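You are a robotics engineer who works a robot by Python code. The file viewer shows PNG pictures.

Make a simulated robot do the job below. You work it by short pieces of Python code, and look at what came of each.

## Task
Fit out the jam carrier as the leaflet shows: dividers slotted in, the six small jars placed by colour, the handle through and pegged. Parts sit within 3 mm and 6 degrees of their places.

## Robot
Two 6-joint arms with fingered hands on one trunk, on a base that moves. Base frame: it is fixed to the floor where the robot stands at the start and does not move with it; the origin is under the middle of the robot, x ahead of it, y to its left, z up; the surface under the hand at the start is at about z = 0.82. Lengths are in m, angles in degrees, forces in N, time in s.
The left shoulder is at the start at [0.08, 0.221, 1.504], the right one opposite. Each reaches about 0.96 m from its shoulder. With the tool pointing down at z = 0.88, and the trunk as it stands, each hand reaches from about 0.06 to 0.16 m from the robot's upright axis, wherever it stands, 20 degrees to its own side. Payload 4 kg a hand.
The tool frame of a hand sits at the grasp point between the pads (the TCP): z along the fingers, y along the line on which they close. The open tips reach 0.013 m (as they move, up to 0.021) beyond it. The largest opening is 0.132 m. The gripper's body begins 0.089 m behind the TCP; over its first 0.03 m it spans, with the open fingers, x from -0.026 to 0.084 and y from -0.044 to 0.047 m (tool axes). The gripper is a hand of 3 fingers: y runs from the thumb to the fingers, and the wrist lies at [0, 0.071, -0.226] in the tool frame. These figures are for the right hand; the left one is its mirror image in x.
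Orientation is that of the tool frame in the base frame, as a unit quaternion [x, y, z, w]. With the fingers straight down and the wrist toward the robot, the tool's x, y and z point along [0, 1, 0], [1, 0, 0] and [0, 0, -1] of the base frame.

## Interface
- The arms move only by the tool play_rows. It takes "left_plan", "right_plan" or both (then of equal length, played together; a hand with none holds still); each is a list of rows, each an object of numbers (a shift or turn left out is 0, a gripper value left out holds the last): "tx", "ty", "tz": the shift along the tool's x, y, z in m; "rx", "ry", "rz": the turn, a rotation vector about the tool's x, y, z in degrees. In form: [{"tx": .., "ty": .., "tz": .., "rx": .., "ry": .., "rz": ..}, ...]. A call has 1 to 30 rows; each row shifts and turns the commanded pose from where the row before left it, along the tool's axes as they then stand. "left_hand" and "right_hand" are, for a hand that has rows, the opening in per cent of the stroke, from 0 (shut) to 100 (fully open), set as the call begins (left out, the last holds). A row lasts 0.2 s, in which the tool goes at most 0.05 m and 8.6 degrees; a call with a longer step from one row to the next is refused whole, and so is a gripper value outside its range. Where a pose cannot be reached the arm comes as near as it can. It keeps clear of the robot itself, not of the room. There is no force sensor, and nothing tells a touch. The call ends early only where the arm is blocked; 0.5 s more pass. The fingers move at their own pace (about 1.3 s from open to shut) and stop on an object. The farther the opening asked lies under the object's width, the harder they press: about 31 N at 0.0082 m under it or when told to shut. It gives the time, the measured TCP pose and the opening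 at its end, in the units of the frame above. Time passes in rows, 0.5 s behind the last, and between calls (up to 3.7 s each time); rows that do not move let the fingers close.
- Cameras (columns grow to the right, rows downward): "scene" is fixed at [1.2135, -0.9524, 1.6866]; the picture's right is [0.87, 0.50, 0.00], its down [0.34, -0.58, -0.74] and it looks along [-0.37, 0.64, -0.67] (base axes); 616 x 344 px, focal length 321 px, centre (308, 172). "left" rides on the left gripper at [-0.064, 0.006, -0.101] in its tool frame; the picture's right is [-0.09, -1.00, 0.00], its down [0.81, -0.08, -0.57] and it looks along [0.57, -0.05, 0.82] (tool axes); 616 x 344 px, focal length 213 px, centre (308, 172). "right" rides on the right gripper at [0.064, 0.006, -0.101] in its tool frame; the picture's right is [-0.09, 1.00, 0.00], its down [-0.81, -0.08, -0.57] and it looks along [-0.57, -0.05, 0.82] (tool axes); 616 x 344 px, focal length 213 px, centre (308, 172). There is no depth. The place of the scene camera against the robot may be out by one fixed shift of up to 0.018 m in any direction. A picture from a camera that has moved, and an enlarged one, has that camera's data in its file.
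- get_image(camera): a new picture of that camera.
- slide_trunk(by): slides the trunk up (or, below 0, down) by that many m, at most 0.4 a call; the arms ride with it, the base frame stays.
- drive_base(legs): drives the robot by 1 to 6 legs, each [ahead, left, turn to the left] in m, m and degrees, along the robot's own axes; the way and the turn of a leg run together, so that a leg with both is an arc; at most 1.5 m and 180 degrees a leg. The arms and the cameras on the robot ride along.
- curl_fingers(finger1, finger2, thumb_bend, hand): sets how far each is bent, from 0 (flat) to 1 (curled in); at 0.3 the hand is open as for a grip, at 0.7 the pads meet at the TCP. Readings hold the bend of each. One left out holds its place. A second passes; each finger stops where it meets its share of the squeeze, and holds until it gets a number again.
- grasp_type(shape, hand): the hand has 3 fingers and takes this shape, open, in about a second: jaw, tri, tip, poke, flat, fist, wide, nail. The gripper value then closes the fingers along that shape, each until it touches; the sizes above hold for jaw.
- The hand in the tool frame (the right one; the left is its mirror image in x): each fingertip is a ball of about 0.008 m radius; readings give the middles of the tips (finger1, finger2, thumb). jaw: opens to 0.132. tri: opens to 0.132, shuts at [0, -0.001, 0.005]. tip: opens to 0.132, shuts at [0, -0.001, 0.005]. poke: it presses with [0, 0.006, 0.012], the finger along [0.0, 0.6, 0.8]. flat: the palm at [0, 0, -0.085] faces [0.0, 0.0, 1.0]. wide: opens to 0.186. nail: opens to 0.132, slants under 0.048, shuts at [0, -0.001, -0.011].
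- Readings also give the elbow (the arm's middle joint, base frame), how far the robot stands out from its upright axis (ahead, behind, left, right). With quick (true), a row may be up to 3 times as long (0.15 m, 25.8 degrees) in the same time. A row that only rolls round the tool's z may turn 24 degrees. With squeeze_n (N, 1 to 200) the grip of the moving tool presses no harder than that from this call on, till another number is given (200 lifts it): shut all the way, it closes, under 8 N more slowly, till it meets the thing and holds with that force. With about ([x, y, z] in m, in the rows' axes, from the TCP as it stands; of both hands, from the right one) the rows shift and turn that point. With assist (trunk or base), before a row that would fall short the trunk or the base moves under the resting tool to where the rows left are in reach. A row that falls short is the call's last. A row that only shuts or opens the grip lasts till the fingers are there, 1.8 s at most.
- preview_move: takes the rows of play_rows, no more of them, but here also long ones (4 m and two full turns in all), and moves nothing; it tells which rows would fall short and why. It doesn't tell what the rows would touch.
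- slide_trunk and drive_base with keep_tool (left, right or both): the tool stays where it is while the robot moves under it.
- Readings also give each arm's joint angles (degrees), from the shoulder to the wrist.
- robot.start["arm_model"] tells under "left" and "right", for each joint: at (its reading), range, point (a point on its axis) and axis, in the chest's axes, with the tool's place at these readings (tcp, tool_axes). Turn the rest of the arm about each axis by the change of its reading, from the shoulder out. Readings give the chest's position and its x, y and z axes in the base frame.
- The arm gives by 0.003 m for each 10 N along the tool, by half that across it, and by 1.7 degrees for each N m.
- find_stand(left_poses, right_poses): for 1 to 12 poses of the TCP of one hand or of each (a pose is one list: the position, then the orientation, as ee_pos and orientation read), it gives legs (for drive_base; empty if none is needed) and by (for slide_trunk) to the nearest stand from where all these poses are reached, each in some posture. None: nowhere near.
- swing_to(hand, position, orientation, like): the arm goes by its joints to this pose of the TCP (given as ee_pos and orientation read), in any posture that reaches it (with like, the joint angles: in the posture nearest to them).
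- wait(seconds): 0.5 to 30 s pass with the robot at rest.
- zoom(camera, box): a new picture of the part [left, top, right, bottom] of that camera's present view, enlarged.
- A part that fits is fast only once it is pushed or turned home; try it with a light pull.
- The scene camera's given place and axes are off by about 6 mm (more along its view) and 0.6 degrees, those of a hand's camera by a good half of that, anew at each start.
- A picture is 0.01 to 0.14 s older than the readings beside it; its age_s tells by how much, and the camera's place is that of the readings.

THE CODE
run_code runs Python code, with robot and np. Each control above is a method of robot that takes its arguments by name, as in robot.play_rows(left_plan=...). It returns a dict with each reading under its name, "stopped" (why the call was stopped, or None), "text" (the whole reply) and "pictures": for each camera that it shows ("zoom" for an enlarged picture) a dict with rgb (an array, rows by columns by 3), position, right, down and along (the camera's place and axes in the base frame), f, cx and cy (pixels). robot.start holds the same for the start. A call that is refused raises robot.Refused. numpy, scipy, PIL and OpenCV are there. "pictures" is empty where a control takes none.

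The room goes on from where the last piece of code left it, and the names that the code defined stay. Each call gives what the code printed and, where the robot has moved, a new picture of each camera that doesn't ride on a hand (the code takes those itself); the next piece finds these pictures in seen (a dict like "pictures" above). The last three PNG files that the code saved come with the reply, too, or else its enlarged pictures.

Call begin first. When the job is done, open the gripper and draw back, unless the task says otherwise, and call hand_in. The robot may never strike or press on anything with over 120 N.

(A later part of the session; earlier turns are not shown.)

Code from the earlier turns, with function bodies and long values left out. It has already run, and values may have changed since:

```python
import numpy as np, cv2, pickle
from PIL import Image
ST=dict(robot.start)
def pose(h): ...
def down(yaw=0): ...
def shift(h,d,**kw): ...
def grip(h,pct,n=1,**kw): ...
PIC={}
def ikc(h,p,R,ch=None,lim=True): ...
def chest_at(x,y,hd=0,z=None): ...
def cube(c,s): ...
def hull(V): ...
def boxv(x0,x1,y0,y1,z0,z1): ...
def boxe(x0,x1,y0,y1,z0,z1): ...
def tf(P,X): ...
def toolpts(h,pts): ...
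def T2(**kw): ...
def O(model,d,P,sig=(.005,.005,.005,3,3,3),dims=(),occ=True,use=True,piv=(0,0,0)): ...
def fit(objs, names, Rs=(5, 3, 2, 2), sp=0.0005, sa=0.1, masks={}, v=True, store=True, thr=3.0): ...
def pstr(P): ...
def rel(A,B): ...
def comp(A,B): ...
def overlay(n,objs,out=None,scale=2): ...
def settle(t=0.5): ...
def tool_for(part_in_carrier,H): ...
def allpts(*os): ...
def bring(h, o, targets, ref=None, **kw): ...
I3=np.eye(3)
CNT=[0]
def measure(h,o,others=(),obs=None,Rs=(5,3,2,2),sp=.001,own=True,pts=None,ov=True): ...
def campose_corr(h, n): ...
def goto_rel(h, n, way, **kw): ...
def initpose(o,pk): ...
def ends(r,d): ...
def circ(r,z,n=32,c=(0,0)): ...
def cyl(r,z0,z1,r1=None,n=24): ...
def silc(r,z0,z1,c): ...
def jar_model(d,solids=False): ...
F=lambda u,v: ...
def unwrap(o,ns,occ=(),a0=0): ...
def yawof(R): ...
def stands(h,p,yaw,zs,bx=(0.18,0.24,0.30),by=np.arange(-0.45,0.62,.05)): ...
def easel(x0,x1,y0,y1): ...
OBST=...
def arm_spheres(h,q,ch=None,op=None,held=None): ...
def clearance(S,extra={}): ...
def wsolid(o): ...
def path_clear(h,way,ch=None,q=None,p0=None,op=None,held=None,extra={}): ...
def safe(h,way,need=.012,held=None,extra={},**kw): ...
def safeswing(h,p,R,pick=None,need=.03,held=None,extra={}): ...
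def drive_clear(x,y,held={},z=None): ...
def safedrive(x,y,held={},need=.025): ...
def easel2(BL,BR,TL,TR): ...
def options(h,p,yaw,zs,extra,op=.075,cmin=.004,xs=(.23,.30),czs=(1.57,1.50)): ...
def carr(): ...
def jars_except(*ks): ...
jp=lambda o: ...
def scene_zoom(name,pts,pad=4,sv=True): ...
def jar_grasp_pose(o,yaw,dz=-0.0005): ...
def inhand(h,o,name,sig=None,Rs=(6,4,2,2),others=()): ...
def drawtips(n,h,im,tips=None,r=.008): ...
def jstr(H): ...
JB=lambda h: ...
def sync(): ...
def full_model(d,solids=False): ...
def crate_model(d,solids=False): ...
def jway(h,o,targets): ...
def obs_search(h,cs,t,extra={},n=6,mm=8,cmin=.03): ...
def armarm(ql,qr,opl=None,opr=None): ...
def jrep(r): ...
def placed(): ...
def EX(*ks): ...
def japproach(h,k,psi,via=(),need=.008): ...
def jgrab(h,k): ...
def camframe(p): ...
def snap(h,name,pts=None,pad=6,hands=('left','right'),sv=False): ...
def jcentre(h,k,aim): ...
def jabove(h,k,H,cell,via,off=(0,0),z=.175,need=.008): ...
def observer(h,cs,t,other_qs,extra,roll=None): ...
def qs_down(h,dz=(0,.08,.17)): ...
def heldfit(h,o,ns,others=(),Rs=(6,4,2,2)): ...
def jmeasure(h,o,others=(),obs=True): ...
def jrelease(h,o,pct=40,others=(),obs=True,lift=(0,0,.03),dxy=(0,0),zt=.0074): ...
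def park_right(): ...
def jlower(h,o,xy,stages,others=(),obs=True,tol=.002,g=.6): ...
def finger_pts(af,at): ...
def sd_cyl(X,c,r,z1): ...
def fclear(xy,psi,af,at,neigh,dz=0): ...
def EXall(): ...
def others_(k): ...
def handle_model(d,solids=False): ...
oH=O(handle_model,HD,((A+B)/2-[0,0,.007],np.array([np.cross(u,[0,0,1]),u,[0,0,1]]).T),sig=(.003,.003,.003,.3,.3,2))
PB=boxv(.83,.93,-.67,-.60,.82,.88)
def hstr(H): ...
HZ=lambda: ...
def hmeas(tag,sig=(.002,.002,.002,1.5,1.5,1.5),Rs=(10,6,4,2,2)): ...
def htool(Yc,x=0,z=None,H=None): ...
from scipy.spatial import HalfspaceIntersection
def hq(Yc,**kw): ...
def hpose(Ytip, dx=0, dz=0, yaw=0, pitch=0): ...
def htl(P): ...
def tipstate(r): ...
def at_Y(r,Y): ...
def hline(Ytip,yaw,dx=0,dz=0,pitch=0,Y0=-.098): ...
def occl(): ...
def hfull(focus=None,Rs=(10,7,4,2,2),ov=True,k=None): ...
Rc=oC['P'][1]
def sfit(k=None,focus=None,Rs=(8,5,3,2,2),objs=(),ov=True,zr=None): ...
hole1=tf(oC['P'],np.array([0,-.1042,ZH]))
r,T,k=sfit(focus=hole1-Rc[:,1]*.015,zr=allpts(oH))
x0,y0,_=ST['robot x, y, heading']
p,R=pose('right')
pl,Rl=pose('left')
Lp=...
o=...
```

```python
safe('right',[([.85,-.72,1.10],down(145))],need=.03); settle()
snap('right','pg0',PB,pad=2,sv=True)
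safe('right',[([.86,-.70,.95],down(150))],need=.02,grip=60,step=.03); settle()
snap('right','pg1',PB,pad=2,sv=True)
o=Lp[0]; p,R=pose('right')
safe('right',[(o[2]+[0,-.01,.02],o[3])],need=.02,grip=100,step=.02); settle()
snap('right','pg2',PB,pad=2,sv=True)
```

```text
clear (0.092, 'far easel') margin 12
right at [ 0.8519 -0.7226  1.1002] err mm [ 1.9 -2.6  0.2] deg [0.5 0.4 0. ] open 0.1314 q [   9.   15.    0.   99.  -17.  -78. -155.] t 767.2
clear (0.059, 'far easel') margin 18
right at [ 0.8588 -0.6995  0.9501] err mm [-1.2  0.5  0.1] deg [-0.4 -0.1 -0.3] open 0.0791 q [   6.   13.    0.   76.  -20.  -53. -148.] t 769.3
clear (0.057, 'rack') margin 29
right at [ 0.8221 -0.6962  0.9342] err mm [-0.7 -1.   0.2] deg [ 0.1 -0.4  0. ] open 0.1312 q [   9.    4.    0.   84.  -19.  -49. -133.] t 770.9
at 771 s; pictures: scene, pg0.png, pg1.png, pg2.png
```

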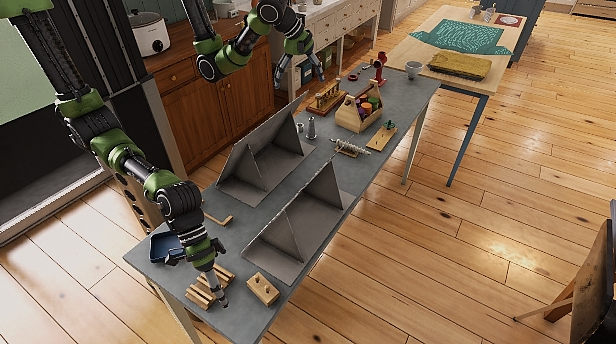

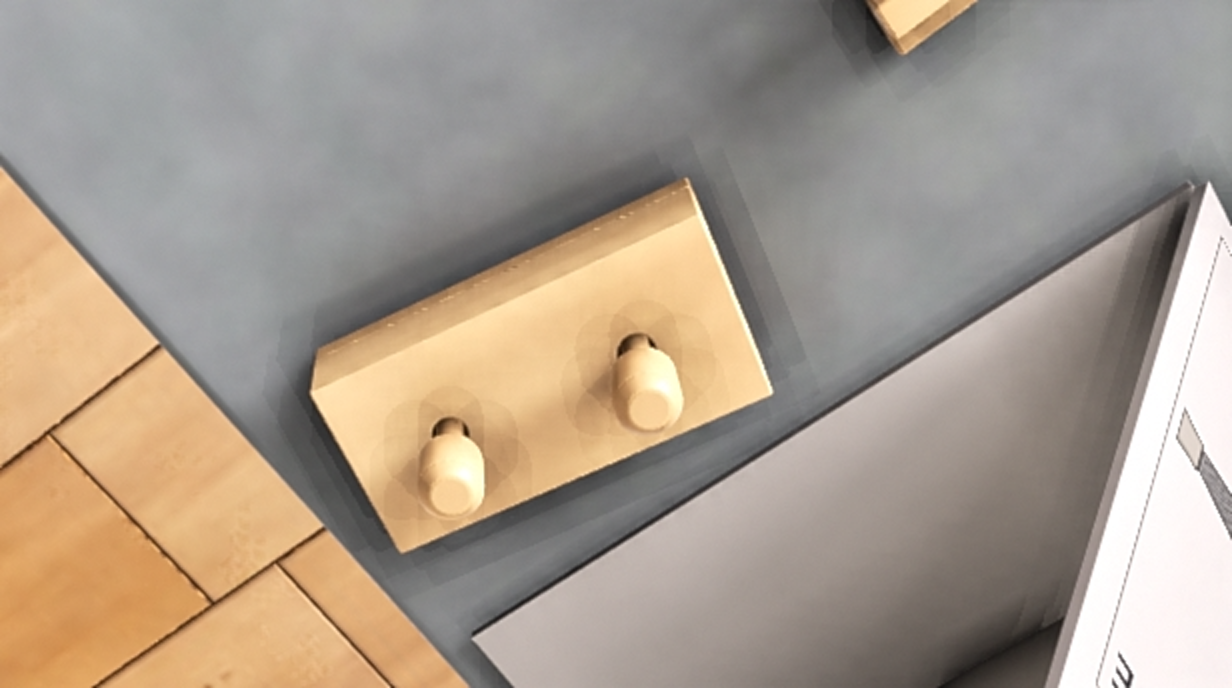

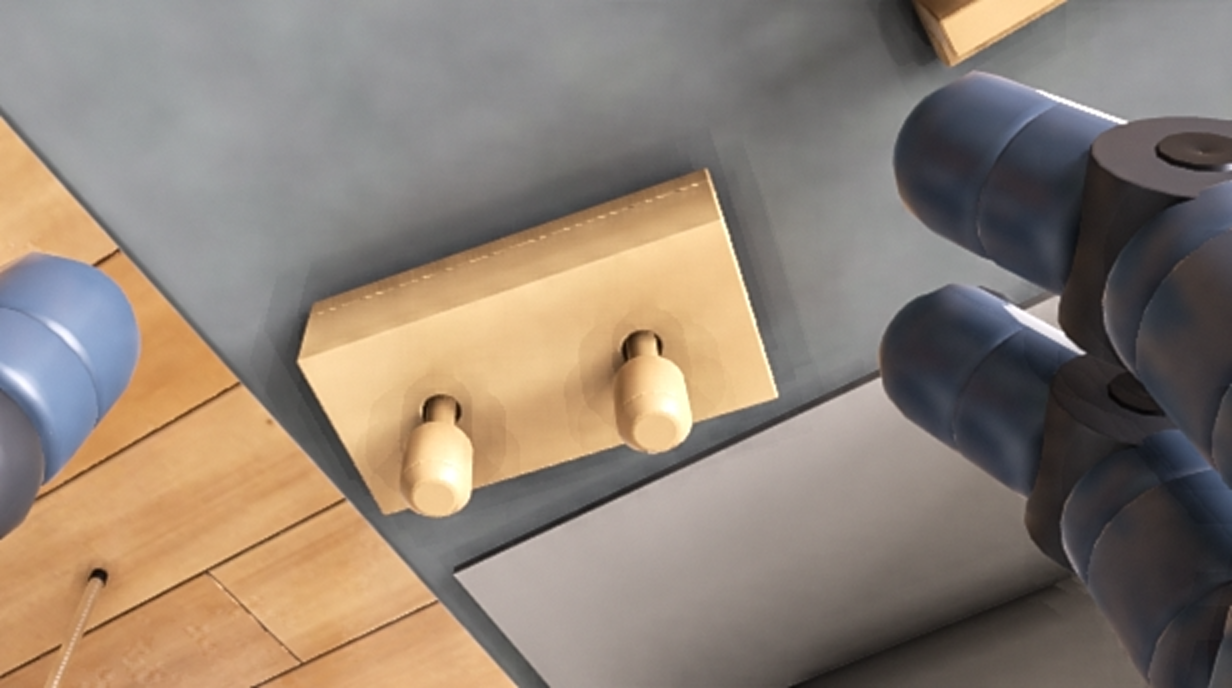

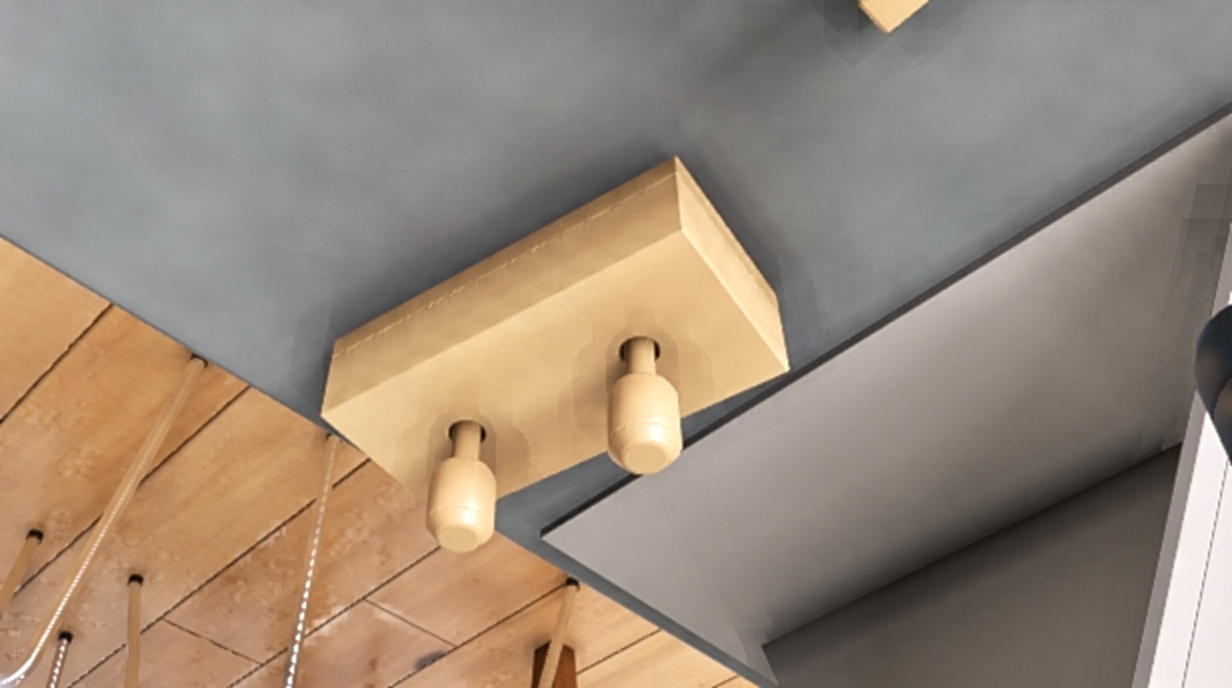

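```python
c1=T2(pg0=(312,391),pg1=(300,359),pg2=(322,414)); c2=T2(pg0=(696,215),pg1=(722,220),pg2=(681,229)); c3=T2(pg0=(772,392),pg1=(777,397),pg2=(788,371))
tn=T2(pg0=(650,408),pg1=(657,431),pg2=(646,457)); tfar=T2(pg0=(450,496),pg1=(435,499),pg2=(458,537))
for c in (c1,c2,c3,tn,tfar): print(c)
c1,c2,c3,tn,tfar=[c[0] for c in (c1,c2,c3,tn,tfar)]
print(np.linalg.norm(c1-c2),np.linalg.norm(c3-c2),np.linalg.norm(tn-tfar))
snap('right','pg3',cube(tn-[0,0,.015],[.012,.012,.018]),pad=1,sv=True)
a=np.asarray(PIC['z5']['rgb']).astype(np.uint8)[::-1,::-1]
Image.fromarray(cv2.resize(np.ascontiguousarray(a[20:250,60:330]),None,fx=4,fy=4,interpolation=cv2.INTER_CUBIC)).save('oa.png')
Image.fromarray(cv2.resize(np.ascontiguousarray(a[80:290,340:570]),None,fx=4,fy=4,interpolation=cv2.INTER_CUBIC)).save('ob.png')
```

```text
(array([ 0.9349, -0.6665,  0.8427]), [[0.5, 1.8], [1.5, -1.3], [-1.9, -0.1]])
(array([ 0.8493, -0.6439,  0.8416]), [[0.7, 2.4], [1.3, -2.2], [-1.9, 0.0]])
(array([ 0.8594, -0.6025,  0.8432]), [[-0.2, 2.3], [2.6, -1.9], [-2.2, -0.0]])
(array([ 0.876 , -0.6288,  0.8717]), [[0.2, 2.2], [2.3, -2.0], [-2.3, 0.1]])
(array([ 0.9191, -0.6395,  0.8714]), [[0.4, 1.9], [1.6, -2.1], [-1.8, 0.4]])
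0.08849012904195988 0.042686479107029794 0.04437281468813186
at 771 s; pictures: pg3.png, oa.png, ob.png
```

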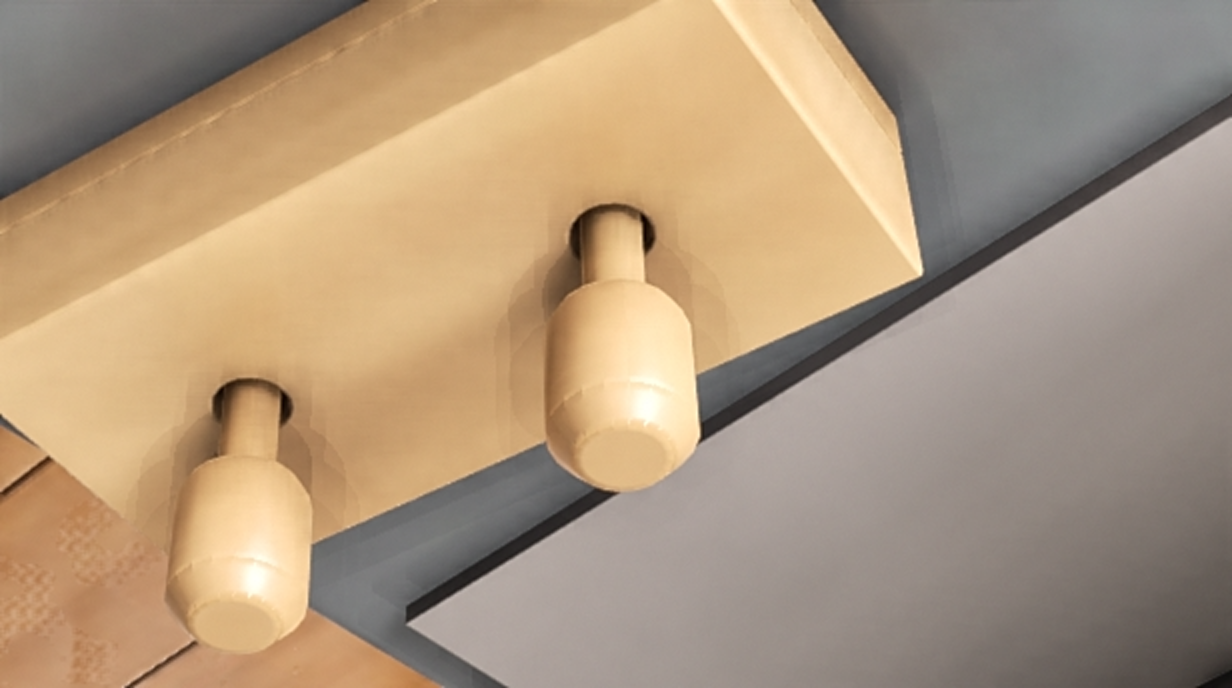

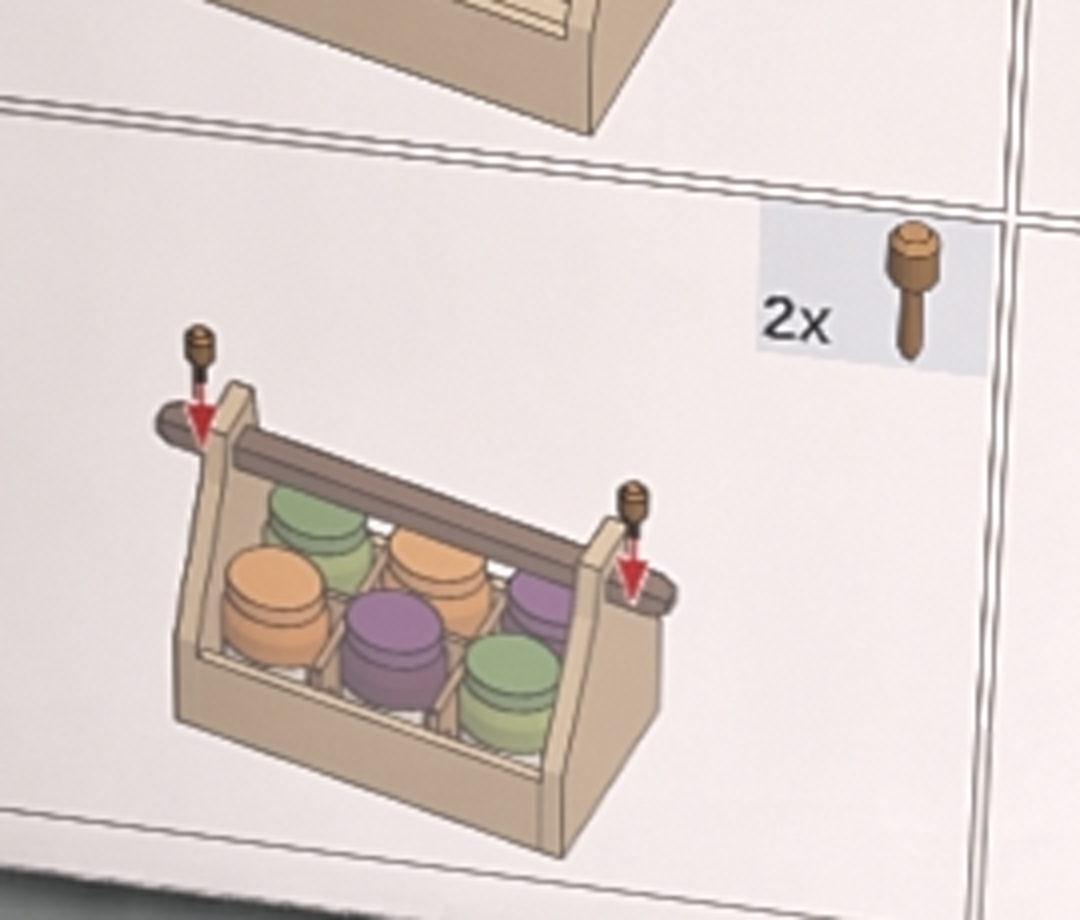

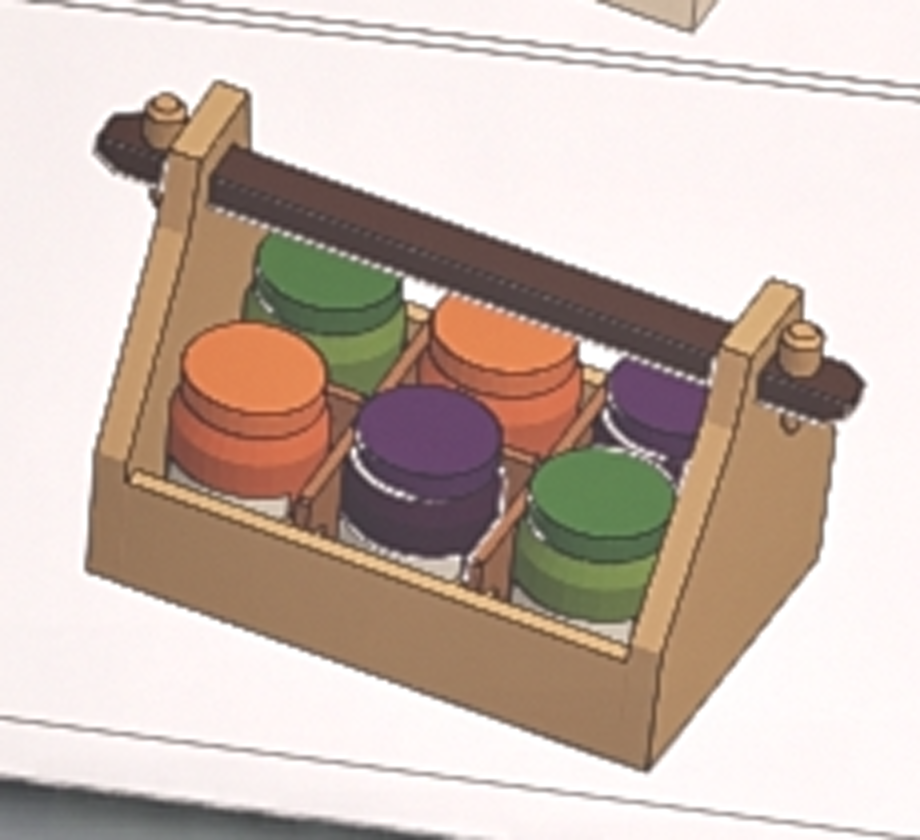

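```python
def block_model(d,solids=False):
    b=(-d['bl'],d['bl'],-d['bw'],d['bw'],-d['bh'],0)
    if solids: return [hull(boxv(*b))]
    return np.concatenate([np.array(boxe(*b)),circ(d['br'],0,10,(d['bp'],0)),circ(d['br'],0,10,(-d['bp'],0))])
def peg_model(d,solids=False):
    if solids: return [cyl(d['r'],0,d['hc']),cyl(d['r'],d['hc'],d['ht'],d['rt']),cyl(d['rs'],-d['ls']+d['lt'],0),cyl(d['rp'],-d['ls'],-d['ls']+d['lt'],d['rs'])]
    return np.concatenate([circ(d['r'],0,16),circ(d['r'],d['hc'],16),circ(d['rt'],d['ht'],10),circ(d['rp'],-d['ls'],6)])
peg_model.sil=lambda d,c: np.r_[silc(d['r'],0,d['hc'],c),silc(d['rs'],-d['ls']+d['lt'],0,c)]
BD=dict(bl=.0443,bw=.0215,bh=.022,br=.004,bp=.0222)
PD=dict(r=.0065,hc=.012,ht=.016,rt=.004,rs=.003,ls=.03,lt=.004,rp=.0015)
u=c1-c2; u[2]=0; u/=np.linalg.norm(u); Rb=np.array([u,np.cross([0,0,1],u),[0,0,1]]).T
oK=O(block_model,BD,((c1+c3)/2,Rb),sig=(.003,.003,.003,0,0,2))
oP=[O(peg_model,PD,(t-[0,0,.016],I3),sig=(.002,.002,.002,1.5,1.5,0)) for t in (tn,tfar)]
ns=['pg0','pg1','pg2','pg3']
fit([oK]+oP,ns,sp=.001,sa=.12,Rs=(8,6,4,3))
oK['dims']=tuple(BD); oP[0]['dims']=('r','hc','ht','rt','rs'); oP[1]['d']=oP[0]['d']
fit([oK]+oP,ns,sp=.001,sa=.12,Rs=(6,4,3,2,2),warm=True)
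print(oP[0]['d'] is oP[1]['d'],oP[0]['d'],oP[1]['d'])
overlay('pg3',[oK]+oP,'oa'); overlay('pg1',[oK]+oP,'ob');
```

```text
fit [('pg0', 214, 0.48), ('pg1', 222, 0.41), ('pg2', 217, 0.36), ('pg3', 276, 0.6)] {}
   block_model [ 895.9 -636.7  847.9] mm  ypr [-14.3   0.    0. ] sd [0.59 0.58 0.58 0.   0.   0.1 ]
   peg_model [ 875.2 -630.6  859.8] mm  ypr [0.   0.13 0.67] sd [0.59 0.6  0.63 0.49 0.46 0.  ]
   peg_model [ 917.3 -640.9  859.5] mm  ypr [-0.01 -0.66  0.91] sd [0.62 0.61 0.66 0.51 0.6  0.  ]
fit [('pg0', 217, 0.1), ('pg1', 219, 0.13), ('pg2', 220, 0.22), ('pg3', 282, 0.12)] {'bl': 44.64, 'bw': 21.85, 'bh': 23.03, 'br': 3.96, 'bp': 21.82, 'r': 6.87, 'hc': 12.79, 'ht': 15.8, 'rt': 4.25, 'rs': 3.03}
   block_model [ 896.6 -635.5  845.1] mm  ypr [-14.34   0.     0.  ] sd [0.63 0.77 1.03 0.   0.   0.08]
   peg_model [ 875.5 -630.   858.6] mm  ypr [-0.01 -0.65  0.68] sd [0.63 0.72 0.97 0.37 0.32 0.  ]
   peg_model [ 917.8 -640.8  858.9] mm  ypr [-0.02 -1.48  1.1 ] sd [0.72 0.7  0.98 0.37 0.44 0.  ]
True {'r': 0.006865169818795731, 'hc': 0.012794548583857755, 'ht': 0.015798071788148467, 'rt': 0.004249492633490218, 'rs': 0.0030291785857965597, 'ls': 0.03, 'lt': 0.004, 'rp': 0.0015} {'r': 0.006865169818795731, 'hc': 0.012794548583857755, 'ht': 0.015798071788148467, 'rt': 0.004249492633490218, 'rs': 0.0030291785857965597, 'ls': 0.03, 'lt': 0.004, 'rp': 0.0015}
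at 771 s; pictures: oa.png, ob.png
```

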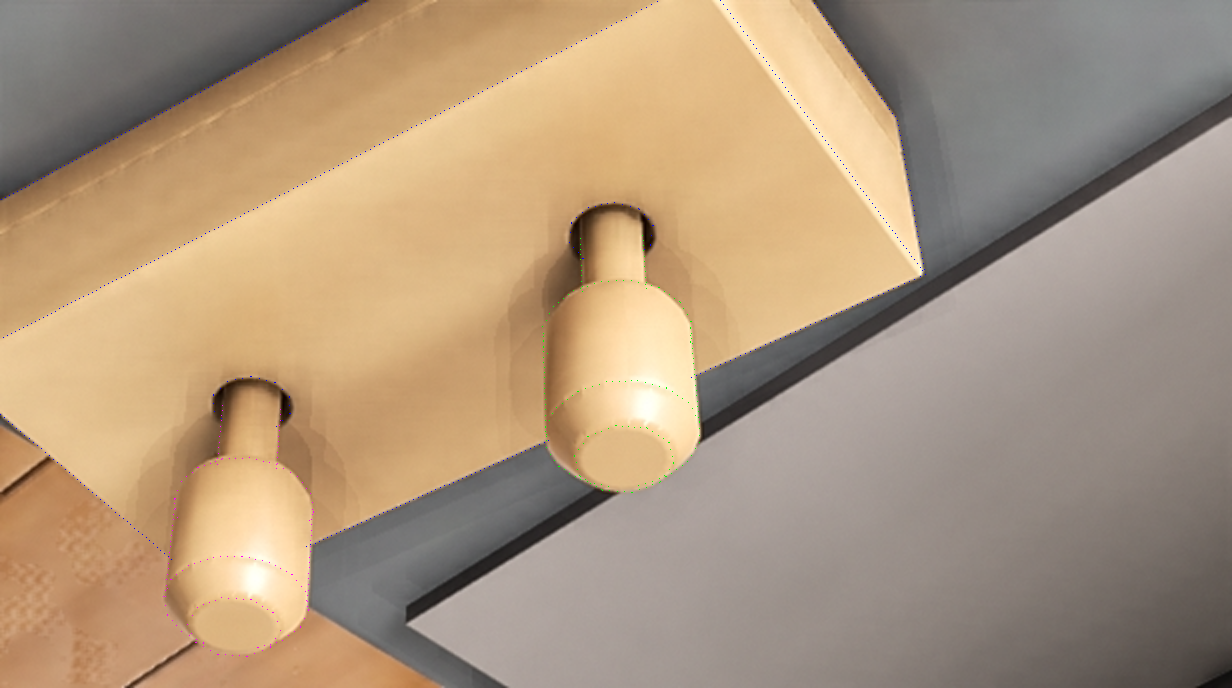

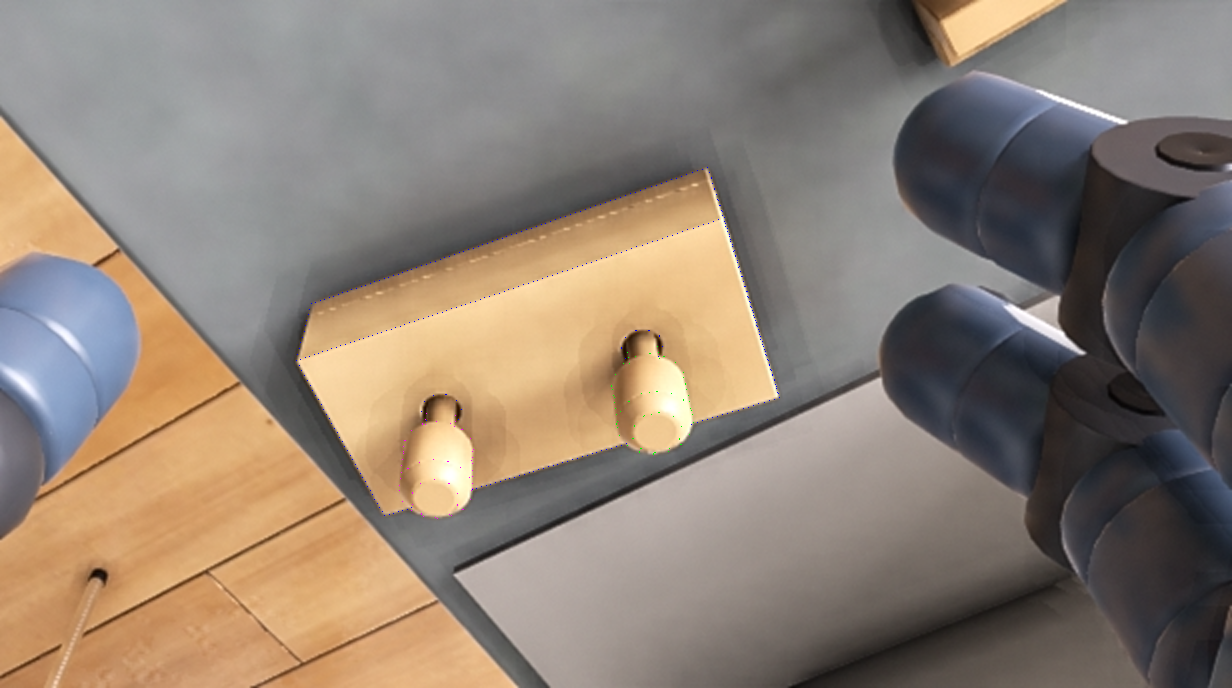

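```python
PD.update(r=.007,hc=.013,ht=.016,rt=.0043,rs=.003,ls=.0325); oP[0]['dims']=(); oK['dims']=()
print(HalfspaceIntersection(OBST['far easel'],np.array([.9,-.4,.9])).intersections.round(3))
for j in (0,1):
  g=oP[j]['P'][0]+[0,0,.013]
  for x_,y_ in ((.25,-.397),(.25,-.45),(.25,-.3),(.25,-.2)):
    ch=chest_at(x_,y_)
    for yaw in (140,150,160,170,180,190,200):
        for q in ikc('right',g,down(yaw),ch):
            if q[5]<0:
                c,m,q1=path_clear('right',[(g+[0,0,.001],down(yaw)),(g+[0,0,.06],down(yaw))],ch,q,(g,down(yaw)),.022)
                if m>4: print(j,x_,y_,yaw,np.round(q),c,m)
```

```text
[[ 0.764 -0.575  0.82 ]
 [ 0.788 -0.152  0.82 ]
 [ 0.965 -0.162  0.82 ]
 [ 0.944 -0.162  1.085]
 [ 0.92  -0.585  1.085]
 [ 0.941 -0.585  0.82 ]
 [ 0.941 -0.585  0.82 ]
 [ 0.916 -0.585  1.087]
 [ 0.916 -0.585  1.087]
 [ 0.788 -0.152  0.82 ]
 [ 0.94  -0.162  1.087]
 [ 0.944 -0.162  1.085]]
0 0.25 -0.397 140 [  -4.   23.    0.   47.  -38.  -46. -115.] (-0.013, 'far easel') 45
0 0.25 -0.397 150 [  -3.   22.    0.   50.  -32.  -41. -129.] (-0.009, 'far easel') 35
0 0.25 -0.397 160 [  -1.   20.    0.   52.  -23.  -37. -144.] (-0.005, 'far easel') 21
0 0.25 -0.397 170 [  -0.   20.    0.   53.  -12.  -34. -163.] (-0.001, 'far easel') 6
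0 0.25 -0.397 190 [  3.  20.   0.  53.  15. -34. 158.] (0.001, 'far easel') 10
0 0.25 -0.397 200 [  4.  21.   0.  51.  26. -38. 140.] (0.001, 'far easel') 25
0 0.25 -0.45 140 [ -10.   25.    0.   45.  -41.  -49. -108.] (-0.013, 'far easel') 43
0 0.25 -0.45 150 [  -9.   23.    0.   48.  -36.  -44. -121.] (-0.009, 'far easel') 42
0 0.25 -0.45 160 [  -8.   21.    0.   50.  -29.  -39. -135.] (-0.005, 'far easel') 29
0 0.25 -0.45 170 [  -6.   20.    0.   52.  -18.  -35. -152.] (-0.001, 'far easel') 15
0 0.25 -0.45 200 [ -2.  20.   0.  52.  20. -35. 149.] (0.001, 'far easel') 17
0 0.25 -0.3 140 [   7.   24.    0.   46.  -33.  -40. -127.] (-0.013, 'far easel') 35
0 0.25 -0.3 150 [   9.   23.    0.   48.  -24.  -35. -143.] (-0.009, 'far easel') 22
0 0.25 -0.3 160 [  10.   22.    0.   49.  -12.  -32. -162.] (-0.005, 'far easel') 6
0 0.25 -0.3 180 [ 13.  22.   0.  49.  15. -33. 157.] (0.001, 'far easel') 10
0 0.25 -0.3 190 [ 14.  23.   0.  48.  26. -36. 139.] (0.001, 'far easel') 25
0 0.25 -0.3 200 [ 16.  25.   0.  45.  35. -41. 124.] (0.001, 'far easel') 39
0 0.25 -0.2 140 [  18.   30.    0.   35.  -28.  -31. -139.] (-0.013, 'far easel') 23
0 0.25 -0.2 150 [  20.   29.    0.   37.  -14.  -28. -159.] (-0.009, 'far easel') 7
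0 0.25 -0.2 170 [ 22.  29.   0.  37.  17. -28. 155.] (-0.001, 'far easel') 10
0 0.25 -0.2 180 [ 24.  31.   0.  35.  29. -32. 136.] (0.001, 'far easel') 26
0 0.25 -0.2 190 [ 25.  33.   0.  31.  39. -36. 119.] (0.001, 'far easel') 30
0 0.25 -0.2 200 [ 26.  37.   0.  24.  46. -40. 104.] (0.001, 'far easel') 23
1 0.25 -0.397 140 [  -2.   37.    0.   22.  -46.  -37. -106.] (-0.021, 'far easel') 21
1 0.25 -0.397 150 [  -1.   34.    0.   30.  -37.  -33. -123.] (-0.016, 'far easel') 28
1 0.25 -0.397 160 [  -0.   32.    0.   33.  -27.  -30. -141.] (-0.012, 'far easel') 21
1 0.25 -0.397 170 [   1.   30.    0.   35.  -13.  -27. -162.] (-0.01, 'far easel') 5
1 0.25 -0.397 190 [  4.  31.   0.  35.  19. -28. 152.] (-0.0, 'far easel') 13
1 0.25 -0.397 200 [  5.  32.   0.  32.  32. -31. 132.] (0.01, 'far easel') 28
1 0.25 -0.45 150 [  -7.   35.    0.   26.  -42.  -36. -114.] (-0.016, 'far easel') 25
1 0.25 -0.45 160 [  -6.   33.    0.   31.  -33.  -31. -131.] (-0.012, 'far easel') 29
1 0.25 -0.45 170 [  -5.   31.    0.   34.  -20.  -28. -151.] (-0.01, 'far easel') 14
1 0.25 -0.45 200 [ -1.  32.   0.  33.  26. -29. 142.] (0.01, 'far easel') 20
1 0.25 -0.3 150 [   9.   37.    0.   23.  -32.  -26. -135.] (-0.016, 'far easel') 22
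1 0.25 -0.3 160 [  10.   35.    0.   27.  -16.  -23. -158.] (-0.012, 'far easel') 7
1 0.25 -0.3 180 [ 13.  35.   0.  26.  21. -24. 151.] (-0.009, 'far easel') 12
1 0.25 -0.3 190 [ 14.  38.   0.  22.  36. -27. 128.] (-0.0, 'far easel') 21
at 771 s; pictures: none, as the robot has not moved
```

```python
print(T2(pg0=(473,634),pg1=(456,573),pg2=(543,535)))
x0,y0,_=ST['robot x, y, heading']; p,R=pose('right')
safe('right',[(p+[-.02,-.01,.12],R),([x0+.50,y0-.29,1.19],down(130))],need=.02,grip=18)
safeswing('right',[x0+.50,y0-.29,1.19],down(226),pick=lambda s:s[5]<0 and s[6]>0)
```

```text
(array([ 0.9541, -0.588 ,  0.8244]), [[0.6, 0.5], [0.0, -0.6], [-0.5, 0.1]])
clear (0.051, 'far easel') margin 13
right at [ 0.7507 -0.6871  1.1902] err mm [1.1 0.3 0.2] deg [ 0.1  0.3 -0. ] open 0.0265 q [   3.    9.    0.  125.  -29. -102. -147.] t 773.5
swing clear (0.102, 'far easel') [  18.   11.    0.  121.   37. -108.  136.]
None
right p [ 0.7504 -0.6882  1.1896] z [-0.001 -0.002 -1.   ] y [-0.694 -0.72   0.002] open 0.0231 q [  19.   10.    0.  122.   37. -108.  136.]
at 779 s; pictures: scene
```

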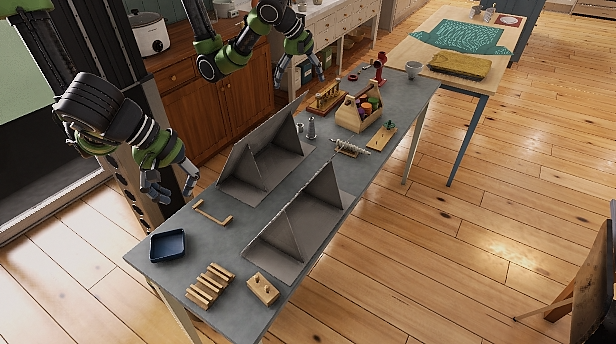

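```python
ZG=.0085  # ball centres this far above the head's underside
def peg_grasp(o,yaw,dz=0):
    R=down(yaw); return tf(o['P'],np.array([0,0,ZG]))+[0,0,.0045+dz]-R[:,1]*.0025,R
def pstr2(H):
    g=tf(H,[0,0,ZG]); t=tf(H,[0,0,-PD['ls']]); return 'grip pt %s tip %s tilt %s'%((g*1e3).round(1),(t*1e3).round(1),np.degrees(-H[1][:2,2]).round(1))
PZ=lambda: toolpts('right',boxv(-.02,.025,-.025,.025,-.008,.045))
op=oP[0]; G=peg_grasp(op,200)
safe('right',[([.85,-.72,1.05],down(205)),([.872,-.68,.93],down(200)),(G[0]+[0,0,.035],G[1])],need=-.002,step=.02,grip=20); settle()
snap('right','pa0',PB,pad=2); snap('right','pa1',PZ(),pad=2)
for o in oP: o['sig']=np.array([.001,.001,.0003,.5,.5,0])
RK=[rel(oK['P'],o['P']) for o in oP]
def kfit(ns,pegs,Rs=(14,9,5,3,2)):
    rk=[rel(oK['P'],o['P']) for o in pegs]; oK['sig']=np.array([.003,.003,.002,0,0,.5]); fit([oK]+[{**o,'use':False,'sig':np.zeros(6)} for o in pegs],ns,sp=.0006,sa=.1,Rs=Rs,v=False)
    for o,r_ in zip(pegs,rk): o['P']=comp(oK['P'],r_)
    fit([oK]+pegs,ns,sp=.0006,sa=.1,Rs=(6,4,2,2),v=False,warm=True); print('block',pstr(oK['P']))
kfit(['pa0','pa1'],oP)
print(pstr2(rel(campose_corr('right','pa0'),op['P'])),ST['right_fingertips'])
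overlay('pa0',[oK]+oP,'oa'); snap('right','pa2',sv=True); scene_zoom('w3',cube([.88,-.61,.98],[.08,.06,.14]));
```

```text
clear (0.001, 'far easel') margin 11
right at [ 0.8774 -0.6268  0.9082] err mm [-0.4  2.4  1.6] deg [-0.   0.2  0. ] open 0.0258 q [  4.  17.   0.  64.  22. -45. 146.] t 783.7
block [ 898.2 -633.9  843.5] mm  ypr [-14.46   0.     0.  ]
grip pt [ 1.7  1.3 42.1] tip [ 1.4  0.8 83.1] tilt [-0.4 -0.8] [[0.0122, 0.0207, 0.0055], [-0.0123, 0.0204, 0.0048], [0.0004, -0.0222, 0.0043]]
at 784 s; pictures: scene, oa.png, pa2.png, w3.png
```

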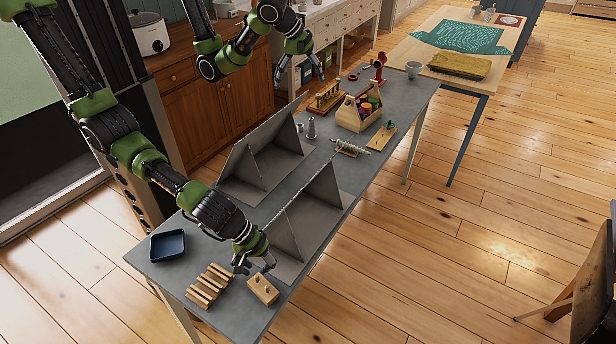

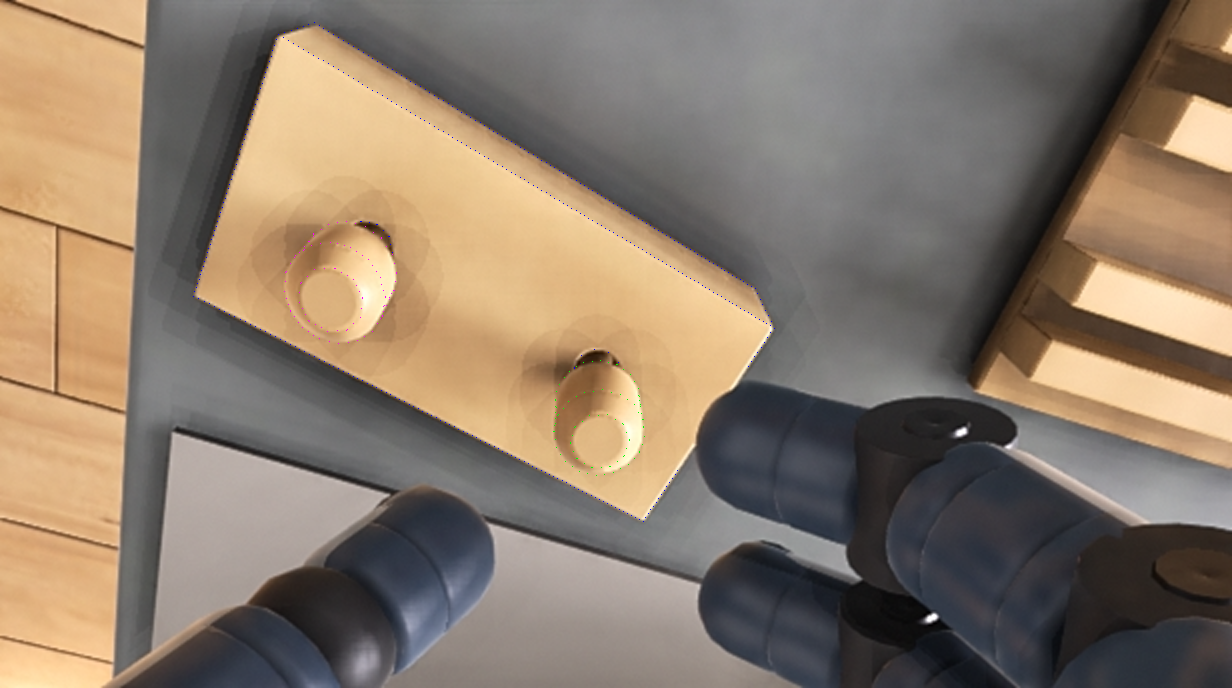

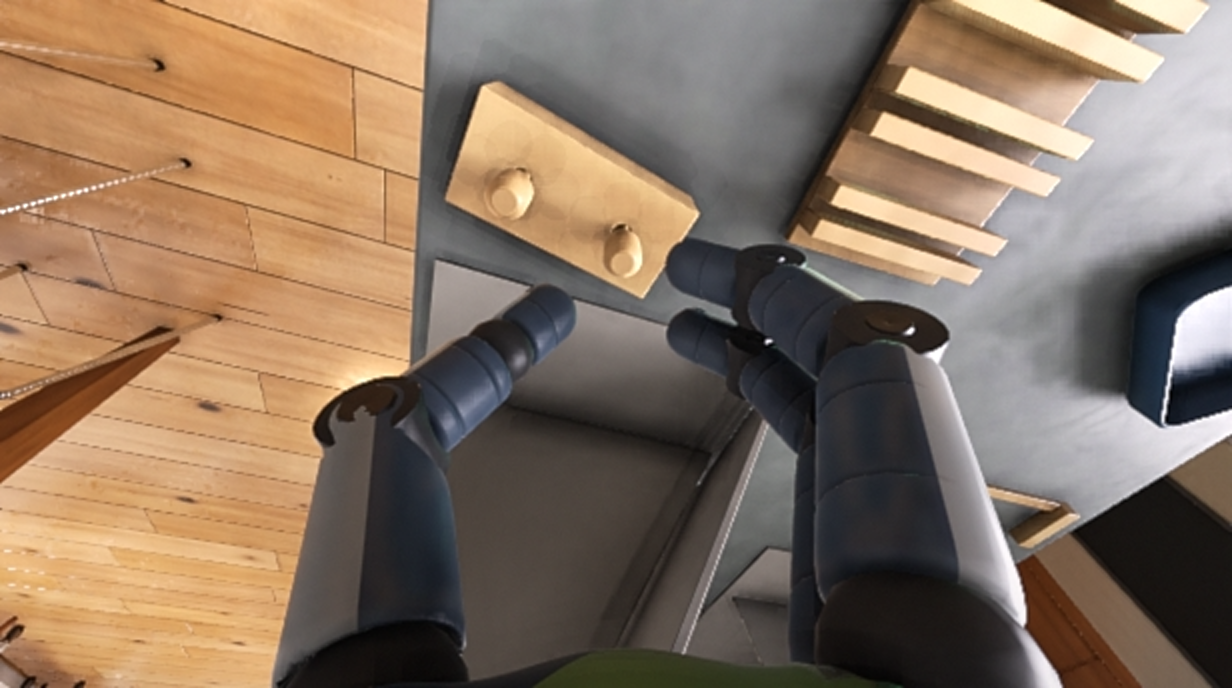

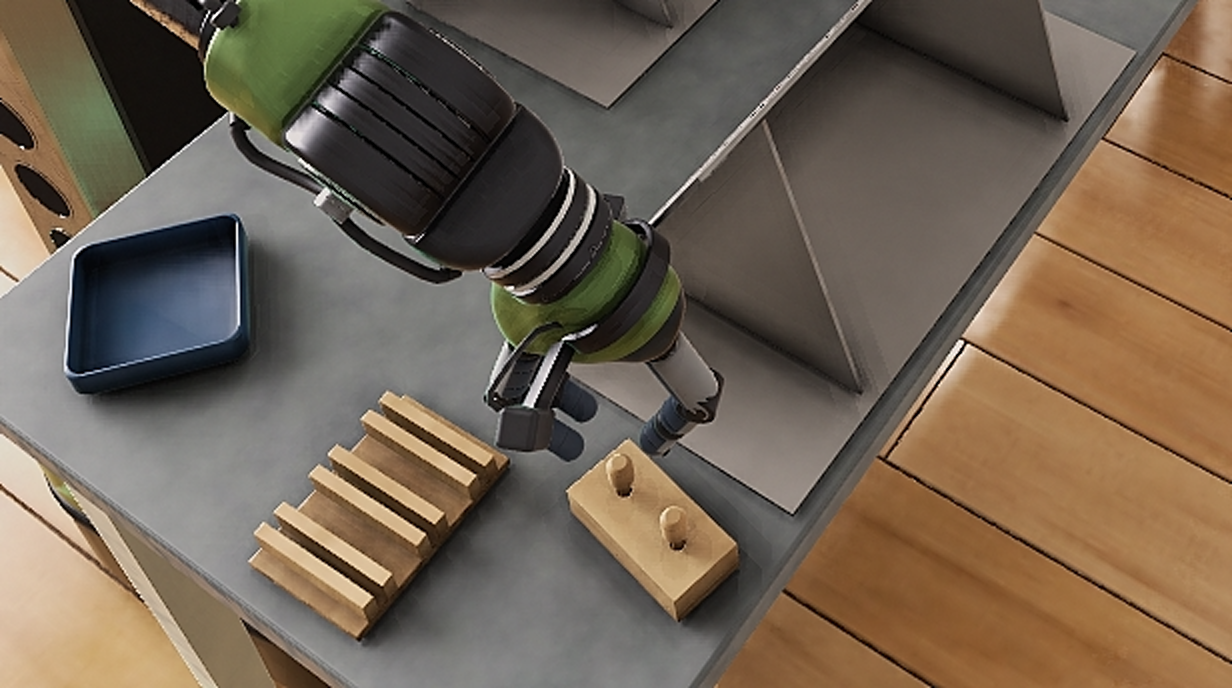

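```python
AIM=np.array([0,.0025,.0045])
def pcentre(o,others,aim,gain=1.):
    CNT[0]+=1; k='q%d'%CNT[0]; snap('right',k+'a',PB,pad=2); snap('right',k+'b',PZ(),pad=2); kfit([k+'a',k+'b'],[o]+others,Rs=(9,5,3,2))
    H=rel(campose_corr('right',k+'b'),o['P']); print(k,pstr2(H)); overlay(k+'b',[oK,o]+others,'oa'); return H,tf(H,[0,0,ZG])-aim
H=rel(campose_corr('right','pa0'),op['P']); d=tf(H,[0,0,ZG])-AIM
shift('right',pose('right')[1]@(d-[0,0,.005]),step=.006); settle()
H,d=pcentre(op,[oP[1]],AIM)
shift('right',pose('right')[1]@(d*[.8,.8,1]),step=.002,grip=14); settle()
H,d=pcentre(op,[oP[1]],AIM); print(ST['right_fingertips'])
```

```text
right at [ 0.8807 -0.6299  0.875 ] err mm [ 1.7 -1.7 -0.7] deg [0. 0. 0.] open 0.0258 q [  5.  19.   0.  54.  25. -39. 141.] t 785.7
block [ 898.2 -635.4  843.2] mm  ypr [-14.28   0.     0.  ]
q115 grip pt [-1.8  2.5 10.6] tip [-2.3  2.  51.6] tilt [-0.8 -0.7]
right at [ 0.8775 -0.6271  0.869 ] err mm [-2.4  1.5 -0.1] deg [ 0.2  0.  -0. ] open 0.0172 q [  5.  20.   0.  53.  26. -38. 140.] t 787.5
block [ 899.2 -635.5  842.3] mm  ypr [-14.59   0.     0.  ]
q116 grip pt [0.2 1.6 4.5] tip [-0.1  0.9 45.5] tilt [-0.5 -1. ]
[[0.0121, 0.0166, 0.0066], [-0.0119, 0.0178, 0.0041], [0.0003, -0.0177, 0.0041]]
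at 788 s; pictures: scene, oa.png
```

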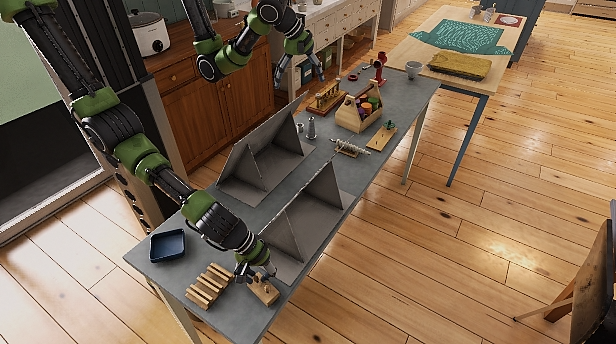

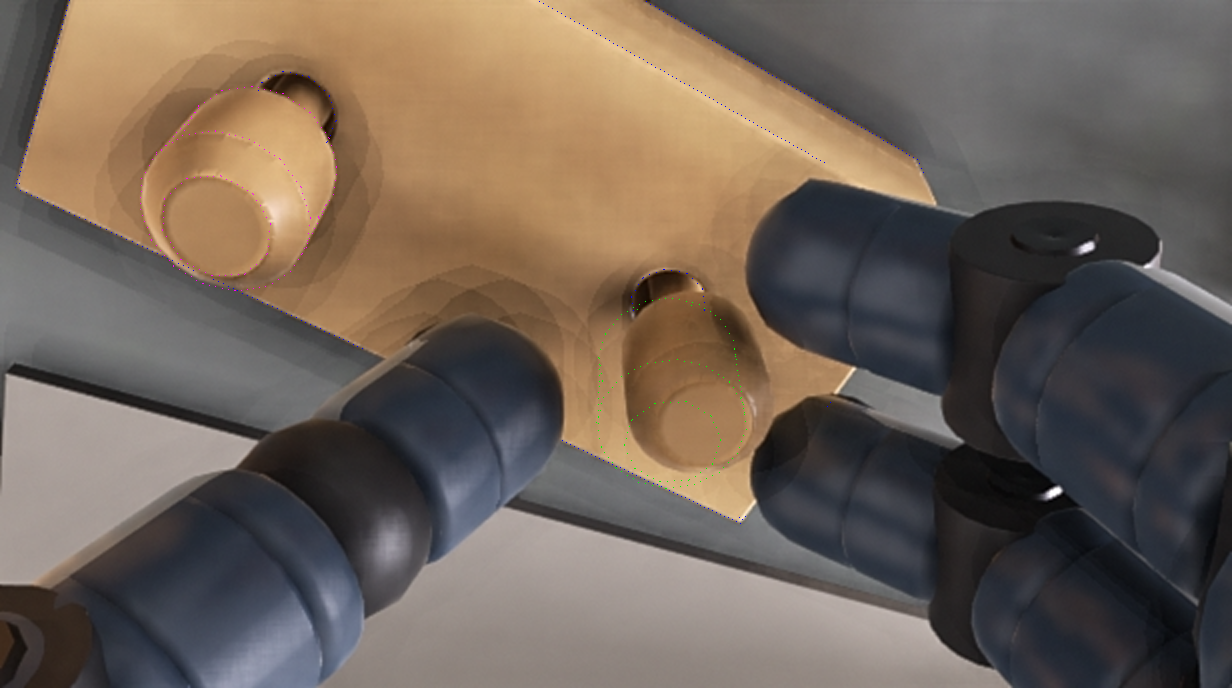

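```python
grip('right',0,squeeze_n=5); settle(1.0); print(ST['right_opening'],ST['right_fingertips'])
def pinhand(o,sig=(.002,.002,.002,3,3,0),Rs=(14,9,5,3,2),others=(),ov='oa'):
    CNT[0]+=1; k='q%d'%CNT[0]; snap('right',k+'b',PZ(),pad=2); P=PIC[k+'b']['poses']['right']
    o['P']=comp(P,o['H']); o['sig']=np.array(sig,float); o['piv']=np.array([0,0,ZG])
    fit([o]+list(others),[k+'b'],sp=1e-6,sa=1e-4,Rs=Rs,v=False); o['H']=rel(P,o['P']); print(k,pstr2(o['H']),ST['right_opening'],'t',ST['t'])
    if ov: overlay(k+'b',[o]+list(others),ov)
    return k
op['H']=(np.array([0,.0025,.0045+ZG]),H[1]); k=pinhand(op,sig=(.002,.002,.001,1.5,1.5,0))
```

```text
right open 0.0008 bend [0.69, 0.68, 0.7] tips [[0.0129, 0.01, 0.0059], [-0.0119, 0.0114, 0.0067], [0.0, -0.0098, 0.0038]] None
0.0002 [[0.0129, 0.01, 0.0059], [-0.0115, 0.0106, 0.0054], [0.0, -0.0098, 0.0038]]
q117 grip pt [-0.3  4.5  4.2] tip [ 0.2  3.3 45.2] tilt [ 0.8 -1.7] 0.0002 t 790.2
at 790 s; pictures: scene, oa.png
```

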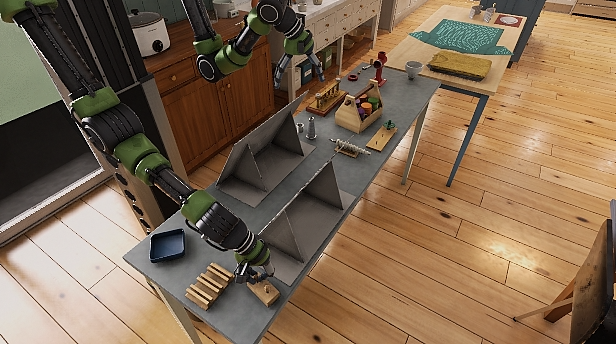

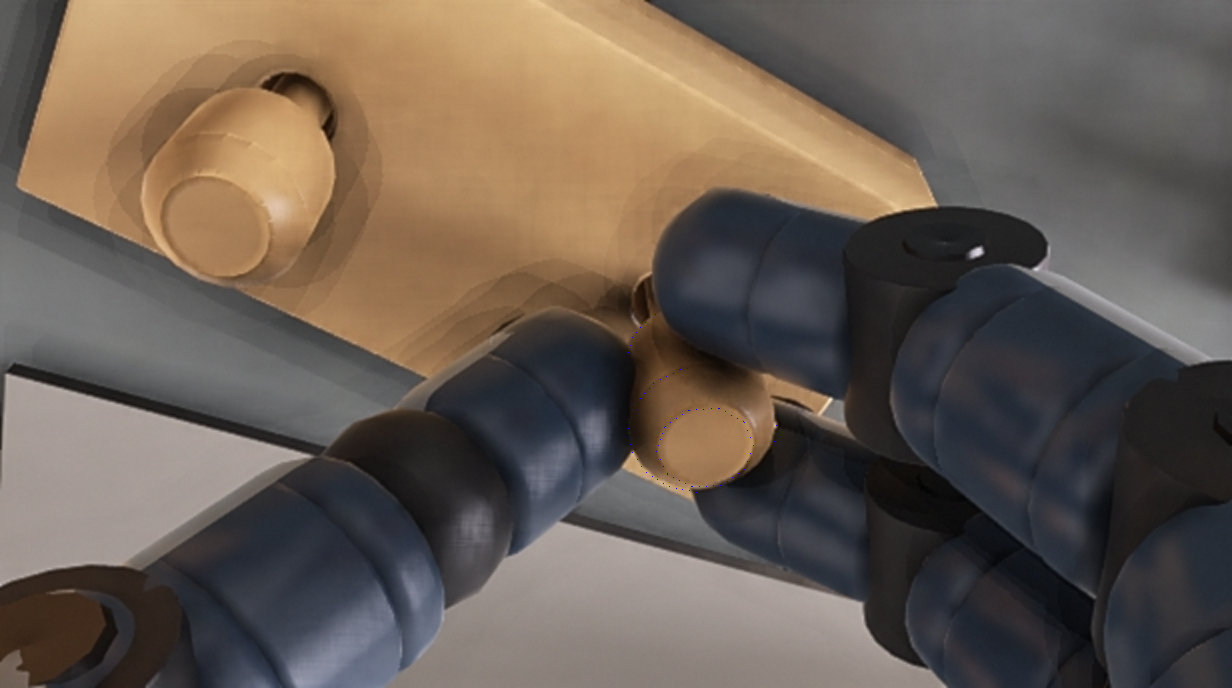

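```python
shift('right',[0,0,.012],step=.003,v=False); settle(); k=pinhand(op,sig=(.001,.001,.001,1.5,1.5,0),ov=None)
shift('right',[0,0,.02],step=.004); settle(); k=pinhand(op,sig=(.001,.001,.001,1.5,1.5,0)); print(ST['right_fingertips'])
scene_zoom('w4',cube([.88,-.63,.88],[.035,.035,.035]));
```

```text
q118 grip pt [-0.4  4.5  4.3] tip [ 0.6  3.3 45.3] tilt [ 1.4 -1.7] 0.0002 t 791.9
right at [ 0.8781 -0.628   0.8997] err mm [-0.5 -0.8 -0.5] deg [-0.2 -0.   0. ] open 0.0002 q [  5.  17.   0.  62.  22. -44. 145.] t 793.3
q119 grip pt [-0.5  4.5  4.7] tip [ 0.8  3.3 45.6] tilt [ 1.8 -1.7] 0.0003 t 793.8
[[0.0129, 0.01, 0.0059], [-0.0115, 0.0106, 0.0054], [0.0, -0.0098, 0.0038]]
at 794 s; pictures: scene, oa.png, w4.png
```

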